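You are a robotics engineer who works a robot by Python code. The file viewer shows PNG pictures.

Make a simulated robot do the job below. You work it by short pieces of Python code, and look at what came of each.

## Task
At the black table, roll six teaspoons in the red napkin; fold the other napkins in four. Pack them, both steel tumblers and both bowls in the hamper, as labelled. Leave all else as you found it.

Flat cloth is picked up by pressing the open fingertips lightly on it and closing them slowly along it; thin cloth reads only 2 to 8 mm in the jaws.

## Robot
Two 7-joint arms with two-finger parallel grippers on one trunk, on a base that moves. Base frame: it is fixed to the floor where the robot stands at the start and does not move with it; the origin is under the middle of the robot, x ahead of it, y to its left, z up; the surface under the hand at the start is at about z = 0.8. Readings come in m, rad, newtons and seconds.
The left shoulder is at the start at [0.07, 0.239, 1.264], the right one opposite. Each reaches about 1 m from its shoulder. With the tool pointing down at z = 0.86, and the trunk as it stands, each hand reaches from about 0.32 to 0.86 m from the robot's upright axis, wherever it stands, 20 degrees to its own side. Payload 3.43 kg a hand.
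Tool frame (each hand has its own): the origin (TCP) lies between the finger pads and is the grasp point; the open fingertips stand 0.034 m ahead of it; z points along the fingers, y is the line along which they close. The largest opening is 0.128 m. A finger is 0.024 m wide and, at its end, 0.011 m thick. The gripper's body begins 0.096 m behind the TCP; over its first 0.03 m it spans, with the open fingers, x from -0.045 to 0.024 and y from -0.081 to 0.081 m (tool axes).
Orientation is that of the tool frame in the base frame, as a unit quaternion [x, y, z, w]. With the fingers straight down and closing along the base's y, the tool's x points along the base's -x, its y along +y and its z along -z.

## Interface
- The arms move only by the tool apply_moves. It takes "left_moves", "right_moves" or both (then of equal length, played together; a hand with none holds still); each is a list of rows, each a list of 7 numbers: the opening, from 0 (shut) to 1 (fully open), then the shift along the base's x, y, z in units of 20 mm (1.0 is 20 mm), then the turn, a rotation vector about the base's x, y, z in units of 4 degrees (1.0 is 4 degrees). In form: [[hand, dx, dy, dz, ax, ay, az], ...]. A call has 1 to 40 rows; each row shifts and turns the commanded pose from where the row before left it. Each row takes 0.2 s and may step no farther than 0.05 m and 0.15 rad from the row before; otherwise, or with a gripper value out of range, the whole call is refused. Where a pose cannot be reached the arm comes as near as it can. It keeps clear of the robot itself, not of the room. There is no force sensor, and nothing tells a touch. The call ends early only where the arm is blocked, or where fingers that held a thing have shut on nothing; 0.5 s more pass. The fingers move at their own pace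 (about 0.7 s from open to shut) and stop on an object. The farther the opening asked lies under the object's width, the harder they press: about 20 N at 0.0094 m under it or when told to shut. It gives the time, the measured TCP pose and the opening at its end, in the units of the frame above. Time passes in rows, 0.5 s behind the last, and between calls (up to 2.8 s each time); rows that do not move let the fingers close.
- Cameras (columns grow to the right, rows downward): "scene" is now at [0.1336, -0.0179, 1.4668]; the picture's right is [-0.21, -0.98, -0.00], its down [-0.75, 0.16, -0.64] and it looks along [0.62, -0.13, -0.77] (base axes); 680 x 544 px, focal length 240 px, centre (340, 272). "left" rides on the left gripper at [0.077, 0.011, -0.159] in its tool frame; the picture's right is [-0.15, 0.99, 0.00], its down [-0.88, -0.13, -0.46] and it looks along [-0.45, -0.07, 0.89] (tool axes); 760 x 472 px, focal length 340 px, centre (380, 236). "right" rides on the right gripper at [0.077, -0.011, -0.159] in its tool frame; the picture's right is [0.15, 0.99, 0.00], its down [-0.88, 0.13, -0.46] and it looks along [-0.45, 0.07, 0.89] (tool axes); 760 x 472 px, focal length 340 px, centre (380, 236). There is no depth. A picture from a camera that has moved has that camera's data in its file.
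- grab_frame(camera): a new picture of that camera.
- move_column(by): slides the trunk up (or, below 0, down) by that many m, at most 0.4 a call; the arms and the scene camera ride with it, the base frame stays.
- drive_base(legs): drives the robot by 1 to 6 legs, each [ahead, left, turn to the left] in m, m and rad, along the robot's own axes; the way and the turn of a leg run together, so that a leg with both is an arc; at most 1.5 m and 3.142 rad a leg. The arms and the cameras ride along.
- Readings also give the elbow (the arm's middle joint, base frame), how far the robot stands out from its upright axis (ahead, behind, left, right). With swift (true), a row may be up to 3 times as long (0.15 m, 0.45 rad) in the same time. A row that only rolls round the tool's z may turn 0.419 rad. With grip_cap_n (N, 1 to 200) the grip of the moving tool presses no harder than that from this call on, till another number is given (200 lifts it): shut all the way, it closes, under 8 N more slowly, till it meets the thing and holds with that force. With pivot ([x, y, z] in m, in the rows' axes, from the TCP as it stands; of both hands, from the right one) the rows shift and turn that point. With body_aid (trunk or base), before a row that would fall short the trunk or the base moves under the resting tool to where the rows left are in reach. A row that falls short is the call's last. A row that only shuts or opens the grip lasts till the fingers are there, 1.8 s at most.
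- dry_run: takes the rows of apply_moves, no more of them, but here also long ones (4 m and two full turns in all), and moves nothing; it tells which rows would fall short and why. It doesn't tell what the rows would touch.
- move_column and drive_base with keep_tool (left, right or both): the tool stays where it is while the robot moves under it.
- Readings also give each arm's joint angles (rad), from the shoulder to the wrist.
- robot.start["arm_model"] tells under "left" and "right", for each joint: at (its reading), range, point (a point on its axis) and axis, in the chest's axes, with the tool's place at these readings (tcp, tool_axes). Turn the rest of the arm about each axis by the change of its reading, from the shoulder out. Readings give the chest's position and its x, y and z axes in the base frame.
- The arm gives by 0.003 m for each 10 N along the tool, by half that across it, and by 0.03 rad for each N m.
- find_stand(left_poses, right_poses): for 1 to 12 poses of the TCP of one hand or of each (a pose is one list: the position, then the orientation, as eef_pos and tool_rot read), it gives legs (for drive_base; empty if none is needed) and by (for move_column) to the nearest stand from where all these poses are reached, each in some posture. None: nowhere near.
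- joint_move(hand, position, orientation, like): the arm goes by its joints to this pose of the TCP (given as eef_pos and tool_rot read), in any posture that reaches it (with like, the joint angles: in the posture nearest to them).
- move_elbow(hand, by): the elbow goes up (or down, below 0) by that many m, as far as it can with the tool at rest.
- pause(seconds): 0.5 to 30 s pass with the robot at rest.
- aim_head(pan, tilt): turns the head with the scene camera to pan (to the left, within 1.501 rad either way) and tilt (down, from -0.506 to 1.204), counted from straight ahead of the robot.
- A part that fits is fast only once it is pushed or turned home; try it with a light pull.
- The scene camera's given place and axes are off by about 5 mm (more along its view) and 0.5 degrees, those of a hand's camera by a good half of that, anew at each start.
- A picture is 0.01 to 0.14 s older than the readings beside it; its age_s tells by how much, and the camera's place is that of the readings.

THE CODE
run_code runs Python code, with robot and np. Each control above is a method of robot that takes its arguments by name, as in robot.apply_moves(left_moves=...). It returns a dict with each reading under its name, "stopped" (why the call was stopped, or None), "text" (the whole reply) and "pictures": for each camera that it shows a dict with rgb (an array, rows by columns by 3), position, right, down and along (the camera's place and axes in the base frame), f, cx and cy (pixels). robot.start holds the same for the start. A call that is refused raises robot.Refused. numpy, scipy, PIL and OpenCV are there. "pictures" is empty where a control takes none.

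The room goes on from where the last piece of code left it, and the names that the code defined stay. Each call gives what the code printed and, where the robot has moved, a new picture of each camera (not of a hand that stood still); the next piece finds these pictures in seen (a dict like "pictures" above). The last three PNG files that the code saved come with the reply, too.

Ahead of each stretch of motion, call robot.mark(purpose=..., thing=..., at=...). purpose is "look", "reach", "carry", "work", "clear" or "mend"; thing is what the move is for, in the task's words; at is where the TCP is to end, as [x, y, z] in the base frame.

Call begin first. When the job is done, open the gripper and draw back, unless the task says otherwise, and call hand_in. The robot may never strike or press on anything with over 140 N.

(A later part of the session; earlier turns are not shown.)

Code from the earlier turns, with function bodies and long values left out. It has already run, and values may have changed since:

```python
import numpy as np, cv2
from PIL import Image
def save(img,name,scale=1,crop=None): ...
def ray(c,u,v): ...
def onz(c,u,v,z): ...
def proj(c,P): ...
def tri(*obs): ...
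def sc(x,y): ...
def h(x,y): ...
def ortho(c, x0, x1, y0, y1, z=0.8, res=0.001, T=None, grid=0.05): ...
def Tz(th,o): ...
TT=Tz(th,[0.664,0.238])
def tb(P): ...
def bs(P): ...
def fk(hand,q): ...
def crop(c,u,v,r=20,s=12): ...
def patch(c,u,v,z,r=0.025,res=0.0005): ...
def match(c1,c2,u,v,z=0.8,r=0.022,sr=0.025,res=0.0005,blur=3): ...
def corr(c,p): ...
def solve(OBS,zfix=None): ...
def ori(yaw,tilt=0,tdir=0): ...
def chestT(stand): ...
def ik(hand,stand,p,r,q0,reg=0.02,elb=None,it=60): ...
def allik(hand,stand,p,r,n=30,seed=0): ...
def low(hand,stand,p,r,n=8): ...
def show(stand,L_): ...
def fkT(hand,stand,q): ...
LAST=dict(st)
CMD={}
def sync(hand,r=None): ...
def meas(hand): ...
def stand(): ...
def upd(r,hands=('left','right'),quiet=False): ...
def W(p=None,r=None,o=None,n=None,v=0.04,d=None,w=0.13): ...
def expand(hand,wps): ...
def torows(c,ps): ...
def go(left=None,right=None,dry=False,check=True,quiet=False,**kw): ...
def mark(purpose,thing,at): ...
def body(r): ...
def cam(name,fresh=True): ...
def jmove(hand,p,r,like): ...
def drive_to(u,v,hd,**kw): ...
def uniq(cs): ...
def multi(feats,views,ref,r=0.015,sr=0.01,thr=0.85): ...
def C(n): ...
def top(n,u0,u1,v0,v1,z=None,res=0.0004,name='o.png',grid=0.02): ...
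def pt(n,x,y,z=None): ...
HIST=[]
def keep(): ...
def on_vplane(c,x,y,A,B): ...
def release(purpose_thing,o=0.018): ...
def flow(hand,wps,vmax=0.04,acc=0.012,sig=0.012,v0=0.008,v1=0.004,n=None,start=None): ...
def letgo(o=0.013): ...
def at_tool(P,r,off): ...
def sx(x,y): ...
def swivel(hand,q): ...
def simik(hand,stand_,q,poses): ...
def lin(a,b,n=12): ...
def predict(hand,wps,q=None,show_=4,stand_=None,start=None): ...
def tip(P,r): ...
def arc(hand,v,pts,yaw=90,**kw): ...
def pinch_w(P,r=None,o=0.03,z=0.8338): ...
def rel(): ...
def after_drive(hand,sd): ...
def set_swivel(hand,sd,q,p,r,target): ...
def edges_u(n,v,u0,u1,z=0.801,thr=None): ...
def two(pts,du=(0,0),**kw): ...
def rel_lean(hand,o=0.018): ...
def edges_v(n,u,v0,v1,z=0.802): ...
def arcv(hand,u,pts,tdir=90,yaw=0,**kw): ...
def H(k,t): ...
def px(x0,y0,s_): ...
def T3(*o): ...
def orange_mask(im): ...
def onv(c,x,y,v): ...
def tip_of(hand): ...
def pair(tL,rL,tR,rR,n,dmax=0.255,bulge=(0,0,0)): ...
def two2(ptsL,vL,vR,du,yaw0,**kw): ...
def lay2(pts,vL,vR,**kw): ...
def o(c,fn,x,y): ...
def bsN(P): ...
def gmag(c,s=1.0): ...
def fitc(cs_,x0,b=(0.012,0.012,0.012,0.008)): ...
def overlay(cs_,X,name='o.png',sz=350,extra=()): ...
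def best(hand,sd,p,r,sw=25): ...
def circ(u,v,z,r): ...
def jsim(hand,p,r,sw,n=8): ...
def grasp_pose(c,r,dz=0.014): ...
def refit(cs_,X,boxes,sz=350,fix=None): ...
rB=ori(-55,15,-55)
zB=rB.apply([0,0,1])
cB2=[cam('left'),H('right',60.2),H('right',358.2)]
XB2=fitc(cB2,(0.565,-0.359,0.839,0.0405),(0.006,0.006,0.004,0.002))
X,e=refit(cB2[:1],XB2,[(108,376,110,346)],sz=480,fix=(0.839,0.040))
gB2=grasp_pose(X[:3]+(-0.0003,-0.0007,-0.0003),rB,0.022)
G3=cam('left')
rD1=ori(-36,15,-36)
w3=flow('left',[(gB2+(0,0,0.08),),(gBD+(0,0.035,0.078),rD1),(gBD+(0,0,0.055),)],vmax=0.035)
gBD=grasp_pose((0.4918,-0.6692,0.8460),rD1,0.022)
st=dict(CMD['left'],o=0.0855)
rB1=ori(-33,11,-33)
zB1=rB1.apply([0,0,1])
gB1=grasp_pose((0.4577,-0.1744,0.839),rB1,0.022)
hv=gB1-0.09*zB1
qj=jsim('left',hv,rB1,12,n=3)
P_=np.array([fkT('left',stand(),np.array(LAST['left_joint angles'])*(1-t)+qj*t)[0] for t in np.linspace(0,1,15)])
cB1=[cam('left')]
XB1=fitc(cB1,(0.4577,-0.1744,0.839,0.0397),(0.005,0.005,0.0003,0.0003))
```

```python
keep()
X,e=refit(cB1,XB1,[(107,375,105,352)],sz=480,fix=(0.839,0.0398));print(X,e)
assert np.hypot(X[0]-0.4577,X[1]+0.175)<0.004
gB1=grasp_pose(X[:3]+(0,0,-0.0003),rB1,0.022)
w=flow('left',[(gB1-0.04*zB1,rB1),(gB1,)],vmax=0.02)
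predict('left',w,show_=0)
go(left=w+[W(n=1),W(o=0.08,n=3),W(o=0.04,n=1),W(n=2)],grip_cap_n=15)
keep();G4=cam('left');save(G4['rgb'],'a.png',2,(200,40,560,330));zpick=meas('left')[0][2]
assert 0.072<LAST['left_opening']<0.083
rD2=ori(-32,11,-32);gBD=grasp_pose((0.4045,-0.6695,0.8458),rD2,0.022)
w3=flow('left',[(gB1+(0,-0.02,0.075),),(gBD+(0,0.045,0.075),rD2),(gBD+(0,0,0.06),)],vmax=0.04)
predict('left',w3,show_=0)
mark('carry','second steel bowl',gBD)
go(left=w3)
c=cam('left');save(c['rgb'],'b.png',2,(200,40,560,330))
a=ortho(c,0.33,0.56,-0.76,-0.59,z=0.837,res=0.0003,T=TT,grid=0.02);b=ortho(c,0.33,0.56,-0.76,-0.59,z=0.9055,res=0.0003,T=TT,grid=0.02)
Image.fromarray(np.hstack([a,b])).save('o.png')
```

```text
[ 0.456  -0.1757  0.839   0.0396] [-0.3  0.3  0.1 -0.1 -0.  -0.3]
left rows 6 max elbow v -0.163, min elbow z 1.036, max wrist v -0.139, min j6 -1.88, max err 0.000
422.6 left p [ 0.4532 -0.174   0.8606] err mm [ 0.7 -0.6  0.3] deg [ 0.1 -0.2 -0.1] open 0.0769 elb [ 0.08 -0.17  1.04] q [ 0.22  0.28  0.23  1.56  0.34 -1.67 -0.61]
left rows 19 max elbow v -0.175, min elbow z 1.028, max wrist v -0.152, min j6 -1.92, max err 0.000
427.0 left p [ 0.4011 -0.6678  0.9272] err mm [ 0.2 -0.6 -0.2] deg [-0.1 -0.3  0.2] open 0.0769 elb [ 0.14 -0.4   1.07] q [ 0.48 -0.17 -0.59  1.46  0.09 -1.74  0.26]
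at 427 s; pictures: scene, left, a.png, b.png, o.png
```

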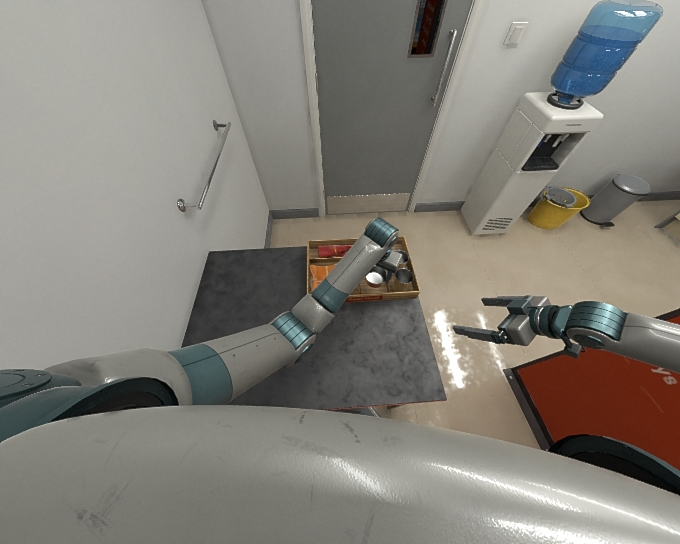

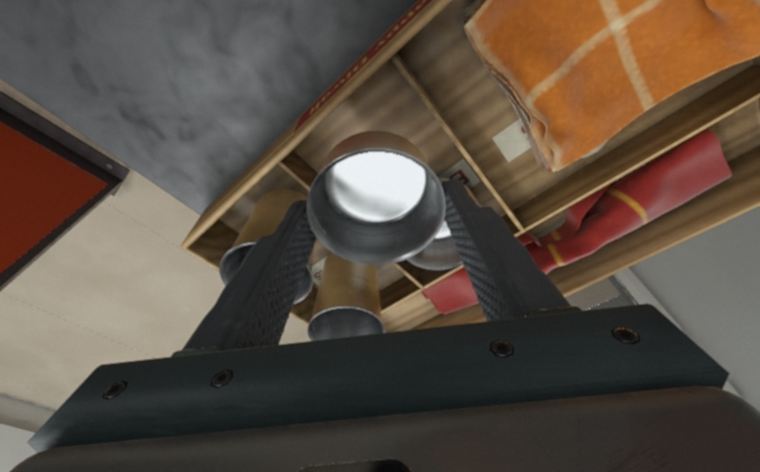

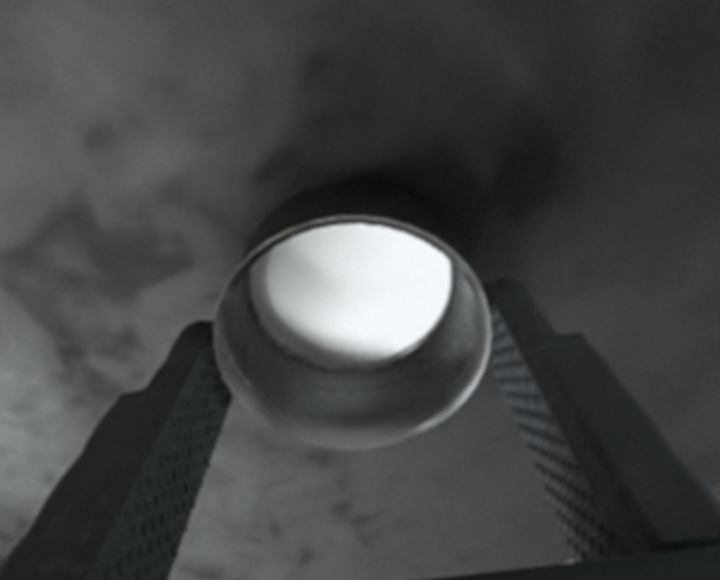

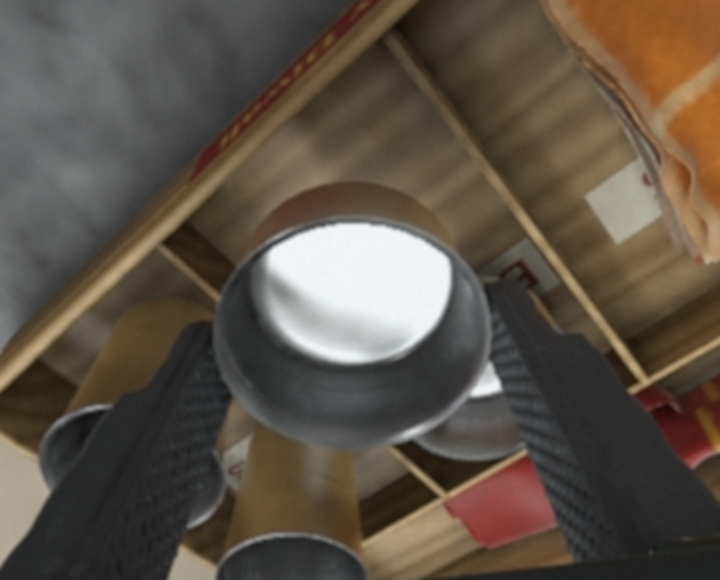

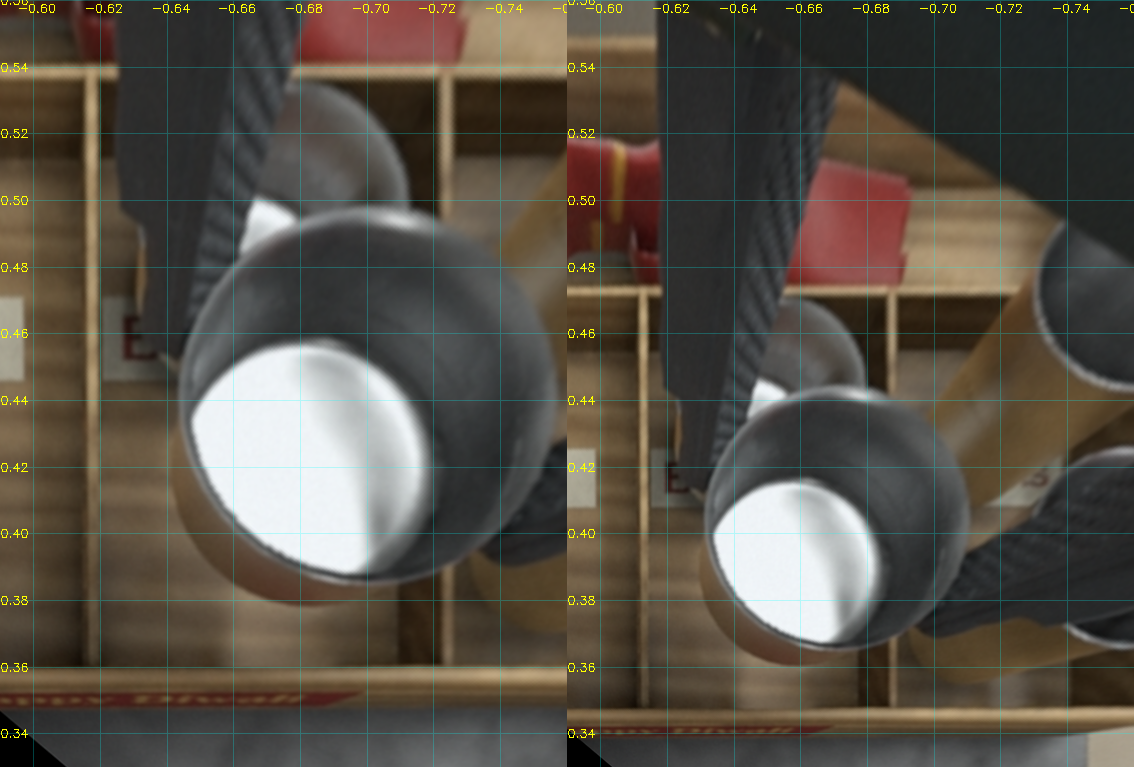

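```python
keep()
gBD=grasp_pose((0.4050,-0.6692,0.8458),rD2,0.022)
go(left=flow('left',[(gBD+(0,0,0.03),),(gBD,)],vmax=0.013,v1=0.002)+[W(n=1)])
keep();save(cam('left')['rgb'],'a.png',2,(200,40,560,330))
pe=np.array([0.45,-0.56,1.0])
mark('clear','second steel bowl',pe)
st=dict(CMD['left'],o=0.0845)
w=[W(o=0.0845,n=2),W(n=1)]+flow('left',[(gBD+(0.001,0.001,0.03),None,0.085),(gBD+(0.005,0.01,0.075),None,0.1),(pe,ori(-10,14,-10),0.126)],start=st,vmax=0.028)
predict('left',w,show_=0)
go(left=w)
top(cam('left'),0.33,0.64,-0.85,-0.40,z=0.83,res=0.0004)
save(cam('right')['rgb'],'r.png',4,(230,150,540,335))
```

```text
429.6 left p [ 0.4016 -0.6665  0.8678] err mm [0.1 0.4 0.4] deg [ 0.  -0.2  0.2] open 0.0769 elb [ 0.13 -0.4   1.06] q [ 0.45 -0.16 -0.6   1.32  0.08 -1.59  0.25]
left rows 13 max elbow v -0.369, min elbow z 1.064, max wrist v -0.550, min j6 -1.94, max err 0.000
432.8 left p [ 0.4494 -0.5601  1.0002] err mm [-0.6 -0.1  0.2] deg [-0.1 -0.   0.3] open 0.1259 elb [ 0.15 -0.37  1.07] q [ 0.49 -0.09 -0.41  1.68  0.01 -1.94  0.43]
at 433 s; pictures: scene, left, a.png, o.png, r.png
```

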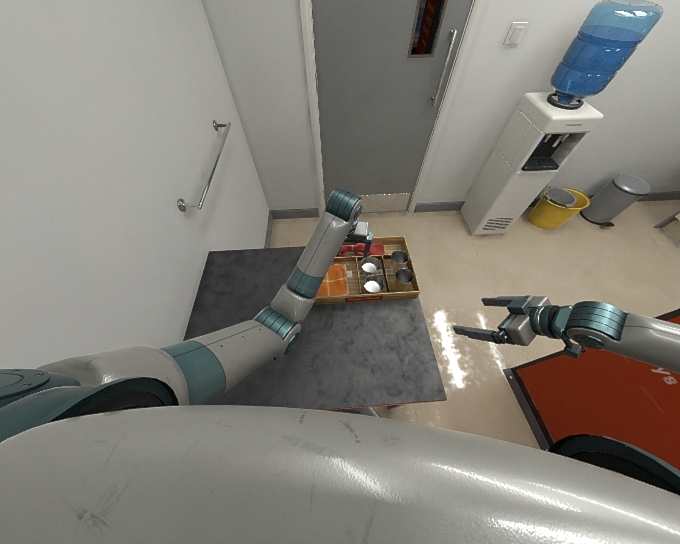

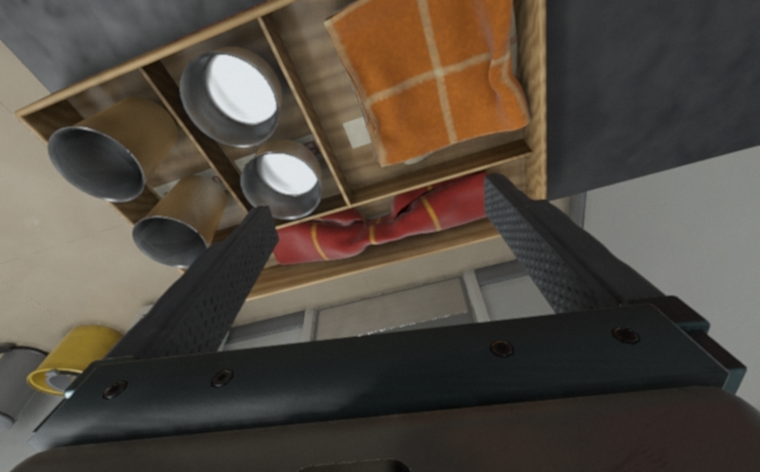

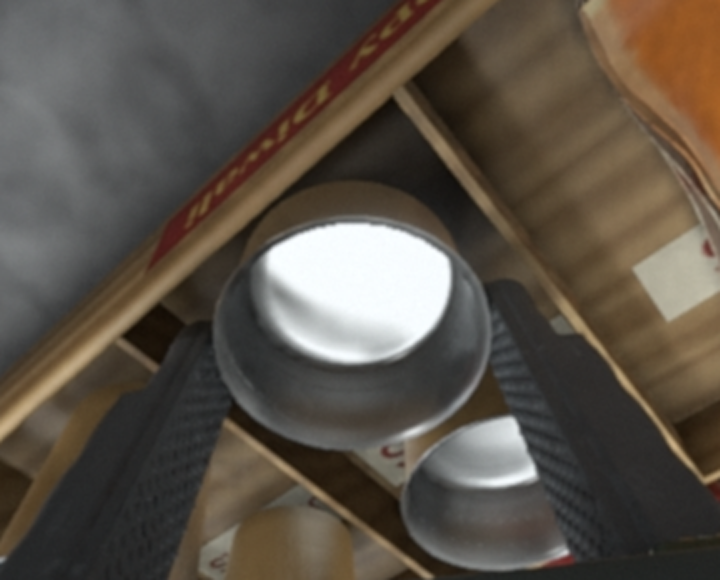

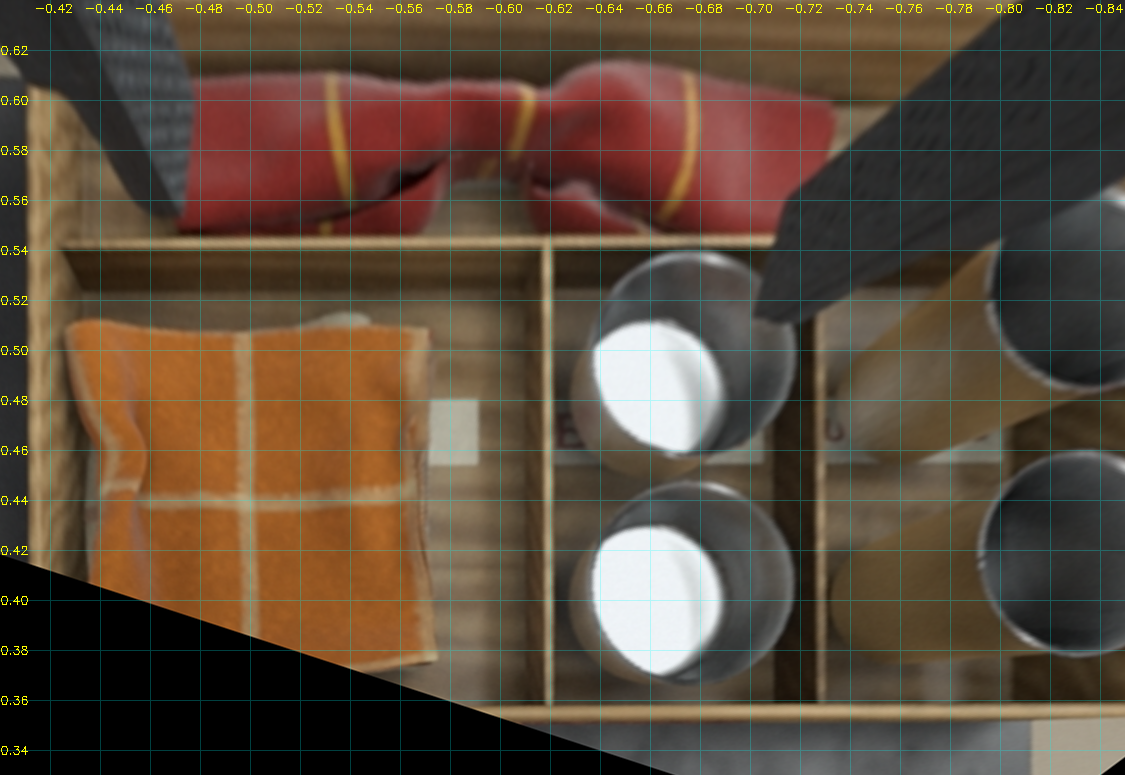

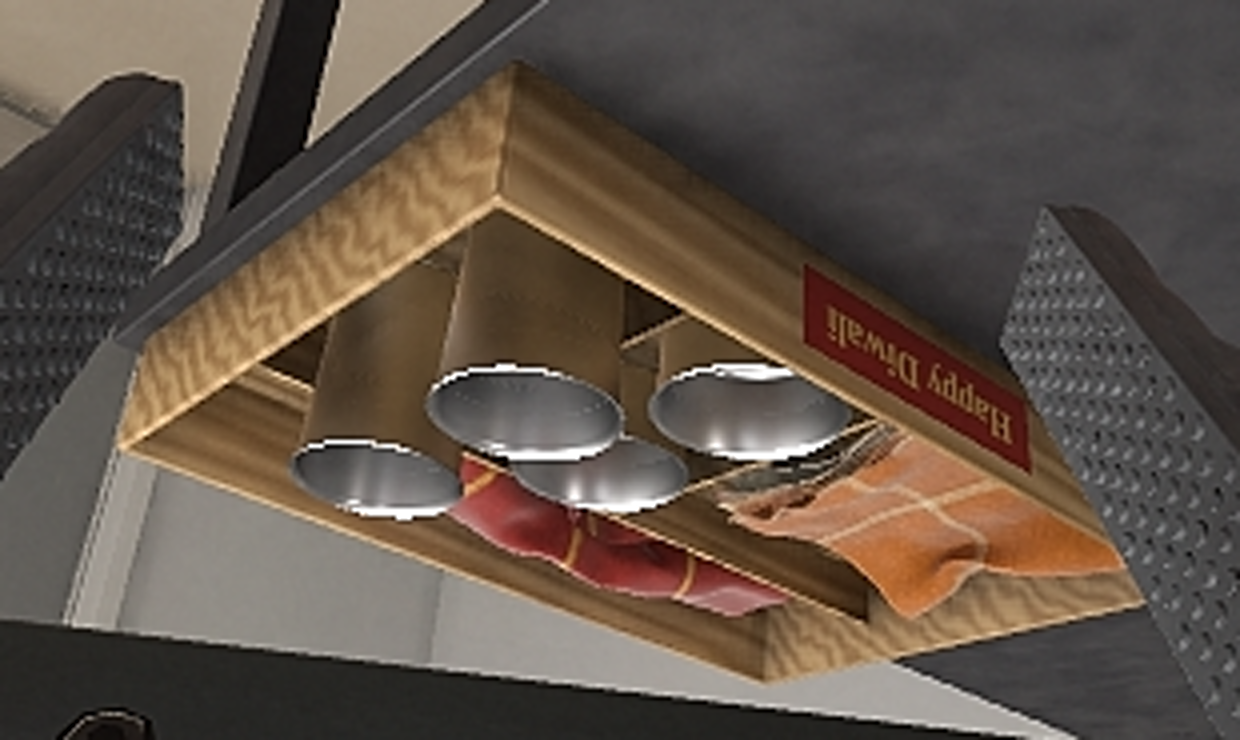

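```python
keep()
c1=cam('left');c2=cam('right');f2=px(230,150,4)
save(c1['rgb'],'a.png',4,(260,0,560,280))
save(c2['rgb'],'b.png',9,(385,235,525,325))
print('orange far-left corner',T3((c1,528,124),(c2,*f2(915,615))))
print('orange far-right corner',T3((c1,381,165),(c2,*f2(735,520))))
print('orange centre',T3((c1,438,73),(c2,*f2(905,495))))
print('spine mid',T3((c1,505,62),(c2,*f2(978,565))))
w=flow('left',[((0.33,-0.52,1.01),ori(0,28,0)),((0.17,-0.47,1.0),ori(8,38,0))],vmax=0.035)
predict('left',w,show_=3)
```

```text
orange far-left corner (array([ 0.5059, -0.429 ,  0.8368]), [0.001, 0.001])
orange far-right corner (array([ 0.5063, -0.5701,  0.8297]), [0.0007, 0.0007])
orange centre (array([ 0.4524, -0.498 ,  0.8038]), [0.0045, 0.0045])
spine mid (array([ 0.4526, -0.4427,  0.824 ]), [0.0015, 0.0015])
0 [ 0.438 -0.556  1.001] q [ 0.46 -0.09 -0.43  1.73 -0.01 -1.94  0.45] e0.000 elb [ 0.14 -0.37  1.06] wr [ 0.38 -0.55  1.23]
3 [ 0.355 -0.528  1.008] q [ 0.23 -0.04 -0.54  2.08 -0.21 -1.96  0.58] e0.000 elb [ 0.06 -0.33  1.02] wr [ 0.26 -0.53  1.22]
6 [ 0.262 -0.499  1.006] q [-0.    0.03 -0.69  2.33 -0.42 -1.9   0.7 ] e0.000 elb [-0.04 -0.29  1.  ] wr [ 0.14 -0.5   1.21]
9 [ 0.189 -0.476  1.001] q [-0.2   0.1  -0.82  2.46 -0.61 -1.79  0.82] e0.000 elb [-0.12 -0.25  1.01] wr [ 0.05 -0.48  1.19]
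11 [ 0.17 -0.47  1.  ] q [-0.26  0.13 -0.85  2.48 -0.67 -1.76  0.86] e0.000 elb [-0.14 -0.23  1.01] wr [ 0.02 -0.47  1.19]
left rows 12 max elbow v -0.232, min elbow z 1.001, max wrist v -0.470, min j6 -1.96, max err 0.000
at 433 s; pictures: a.png, b.png
```

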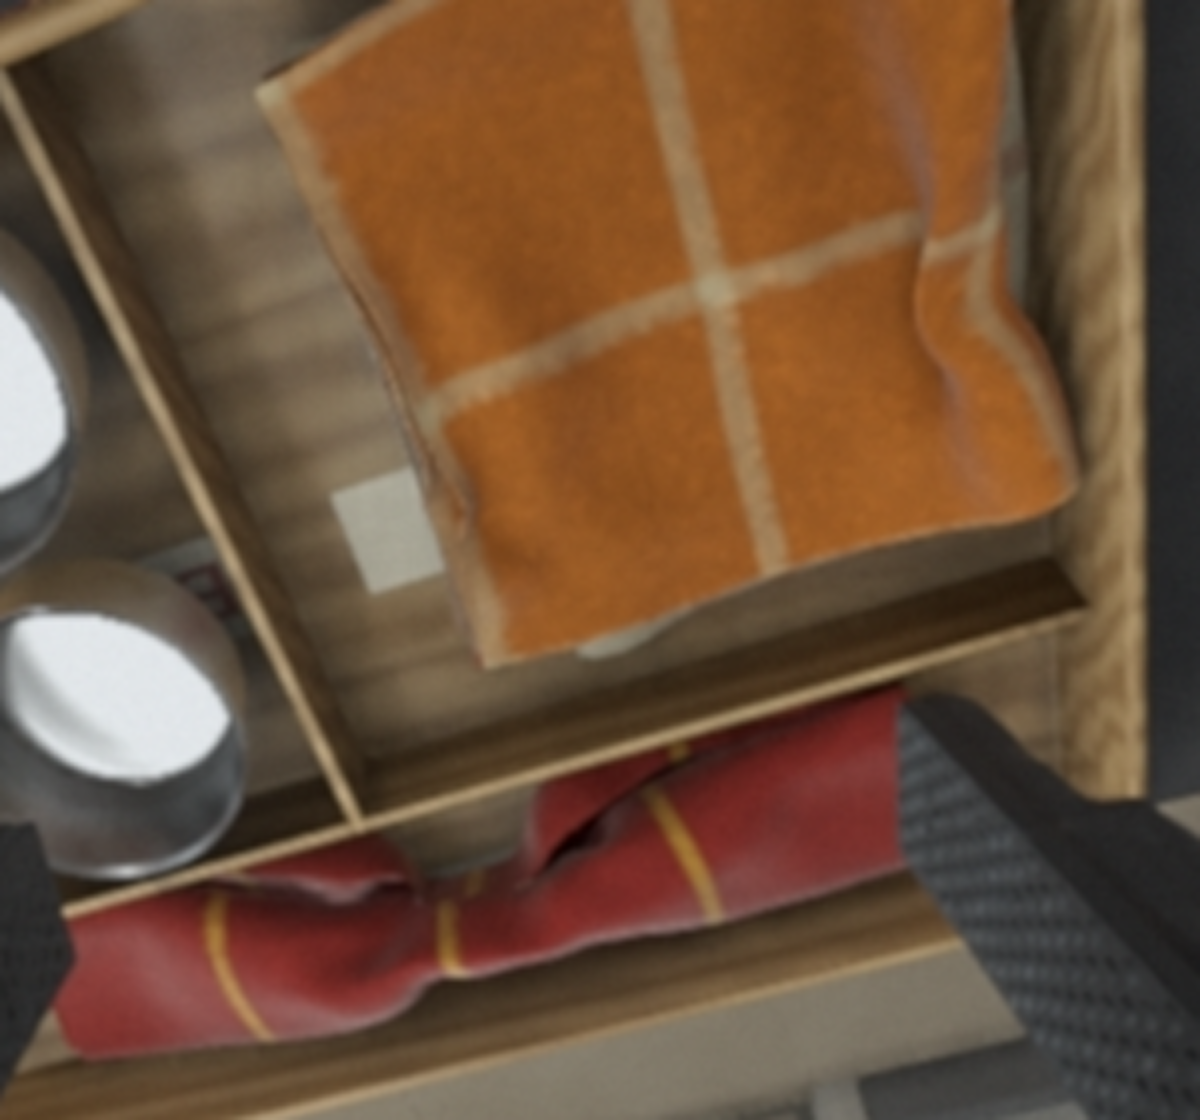

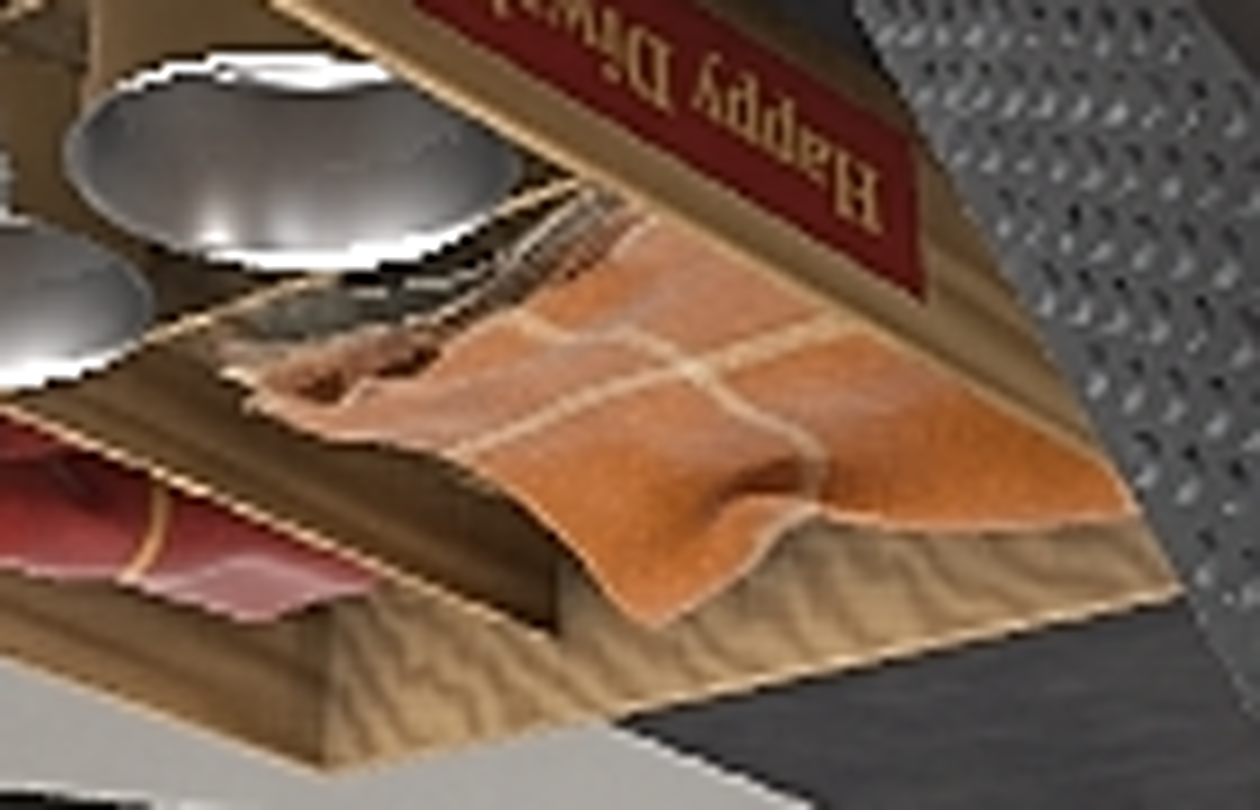

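```python
pe=(0.22,-0.485,1.005)
mark('clear','hamper',pe)
go(left=flow('left',[((0.33,-0.52,1.01),ori(0,26,0)),(pe,ori(5,34,0))],vmax=0.035))
c=cam('scene');save(c['rgb'],'s.png',5,(165,215,455,420))
save(cam('left')['rgb'],'l.png',2,(80,100,680,340))
first=[c_ for k,c_,t in HIST if k=='scene'][0] if any(k=='scene' for k,_,_ in HIST) else robot.start['pictures']['scene']
save(robot.start['pictures']['scene']['rgb'],'a.png',2)
print(LAST['left_opening'], LAST['right_opening'])
```

```text
435.3 left p [ 0.22   -0.4857  1.0055] err mm [ 0.  -0.7  0.5] deg [0.3 0.1 0.2] open 0.1259 elb [-0.13 -0.31  1.01] q [-0.2  -0.06 -0.64  2.42 -0.58 -1.78  0.58]
0.1259 0.1262
at 435 s; pictures: scene, left, s.png, l.png, a.png
```

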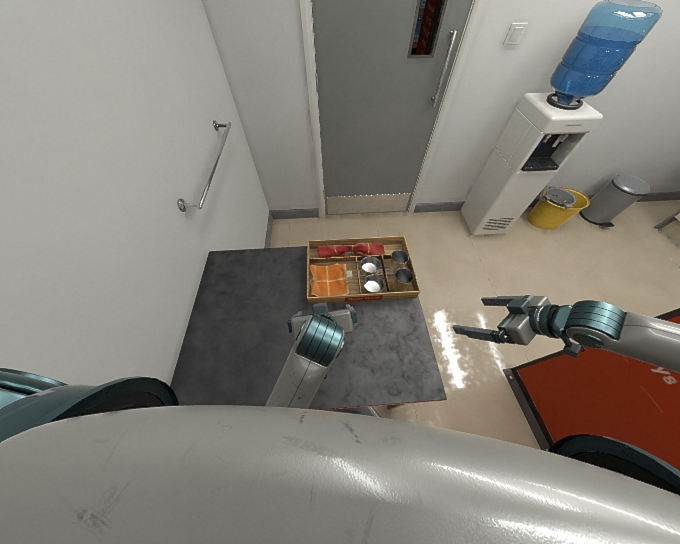

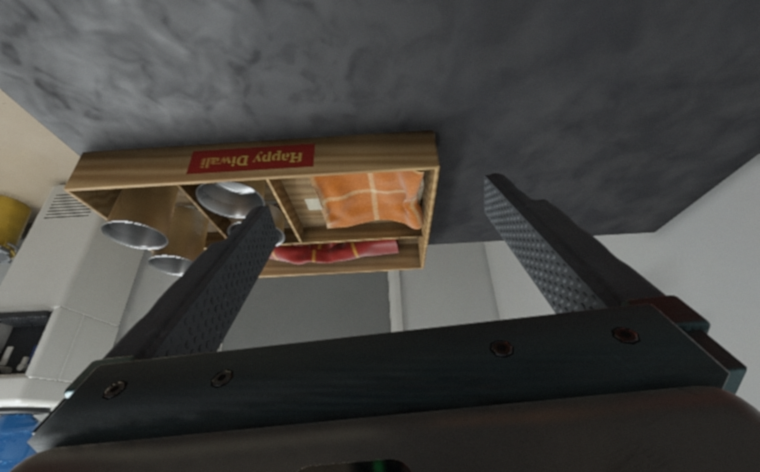

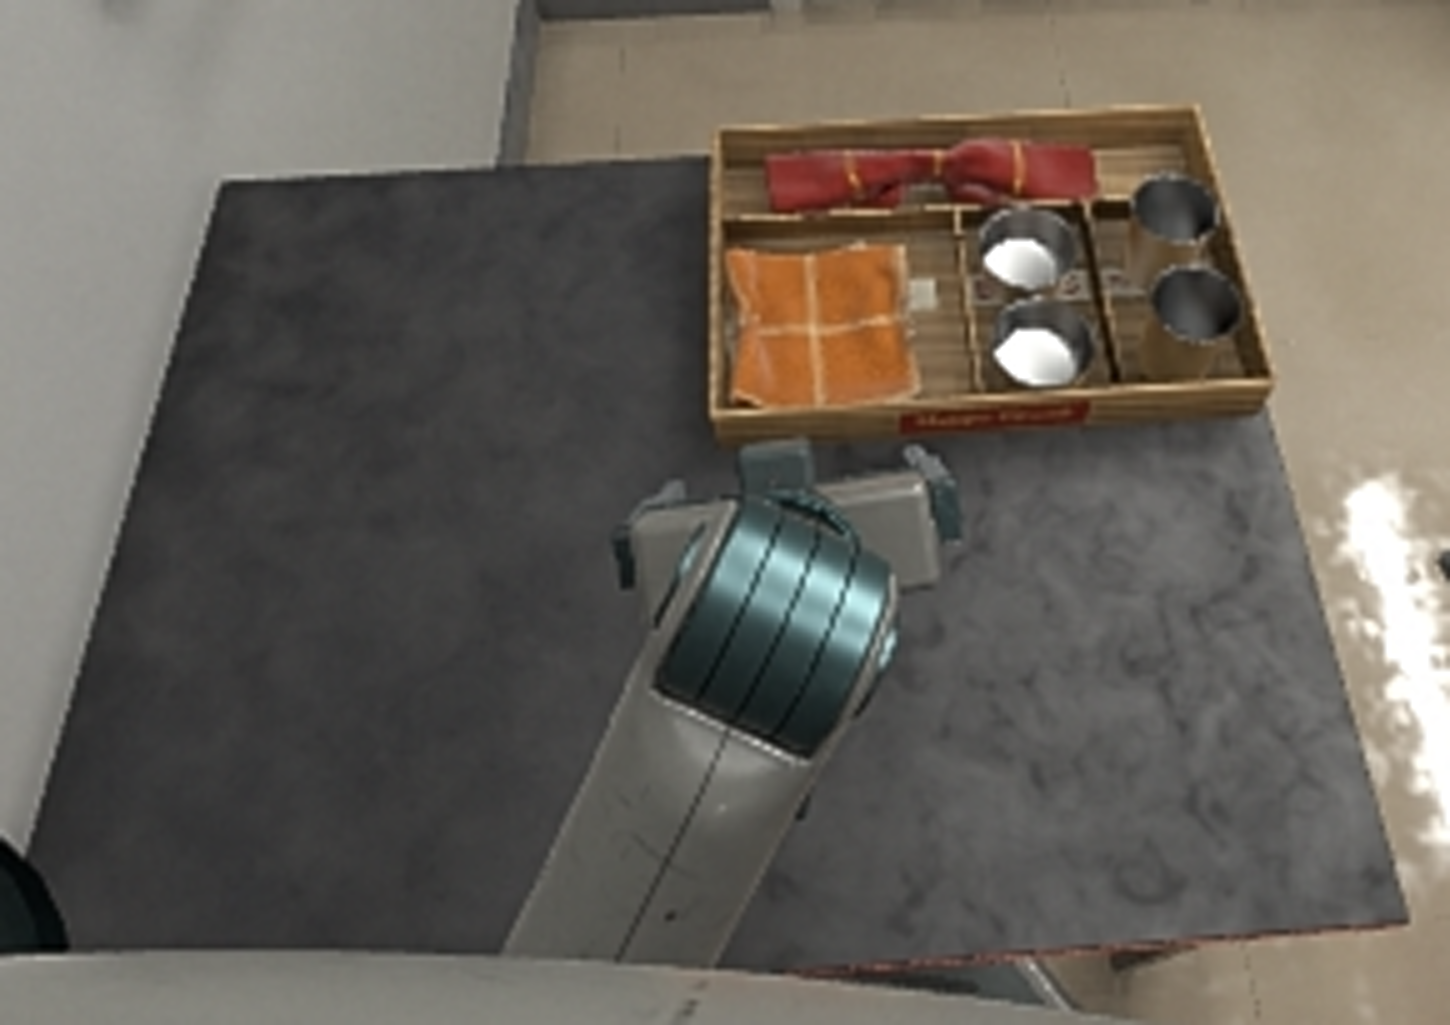

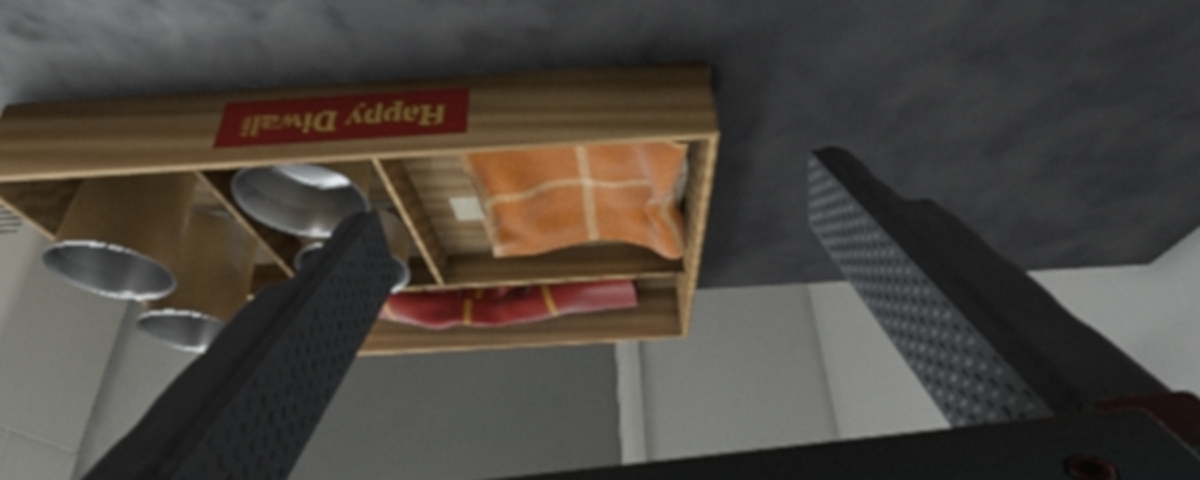

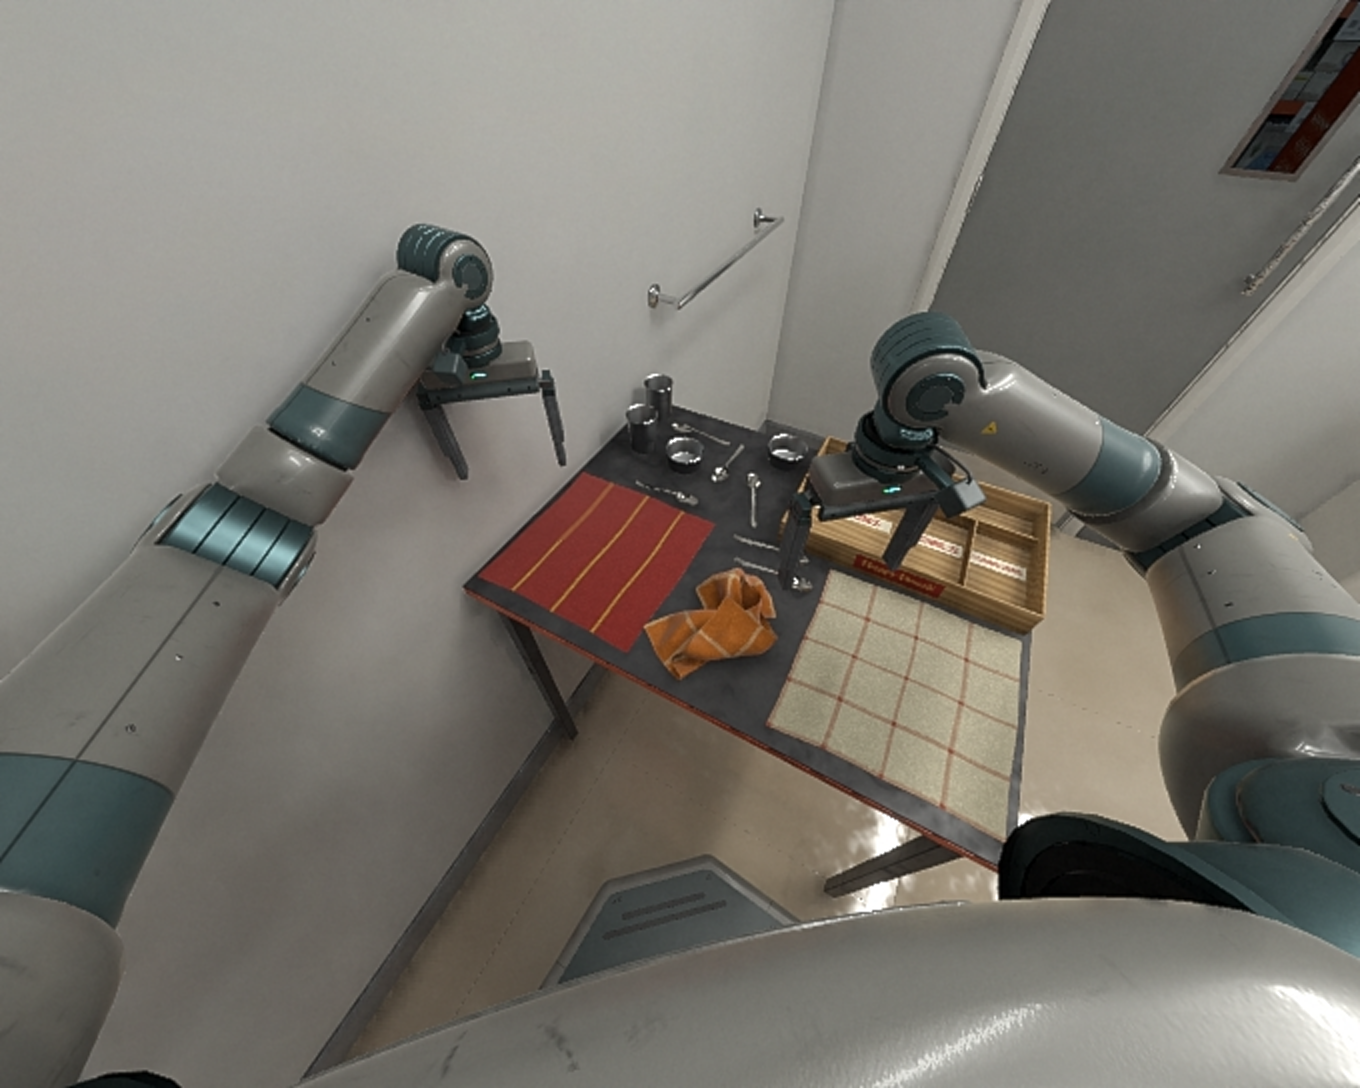

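Request:
hand_in()

```text
Handed in.
```

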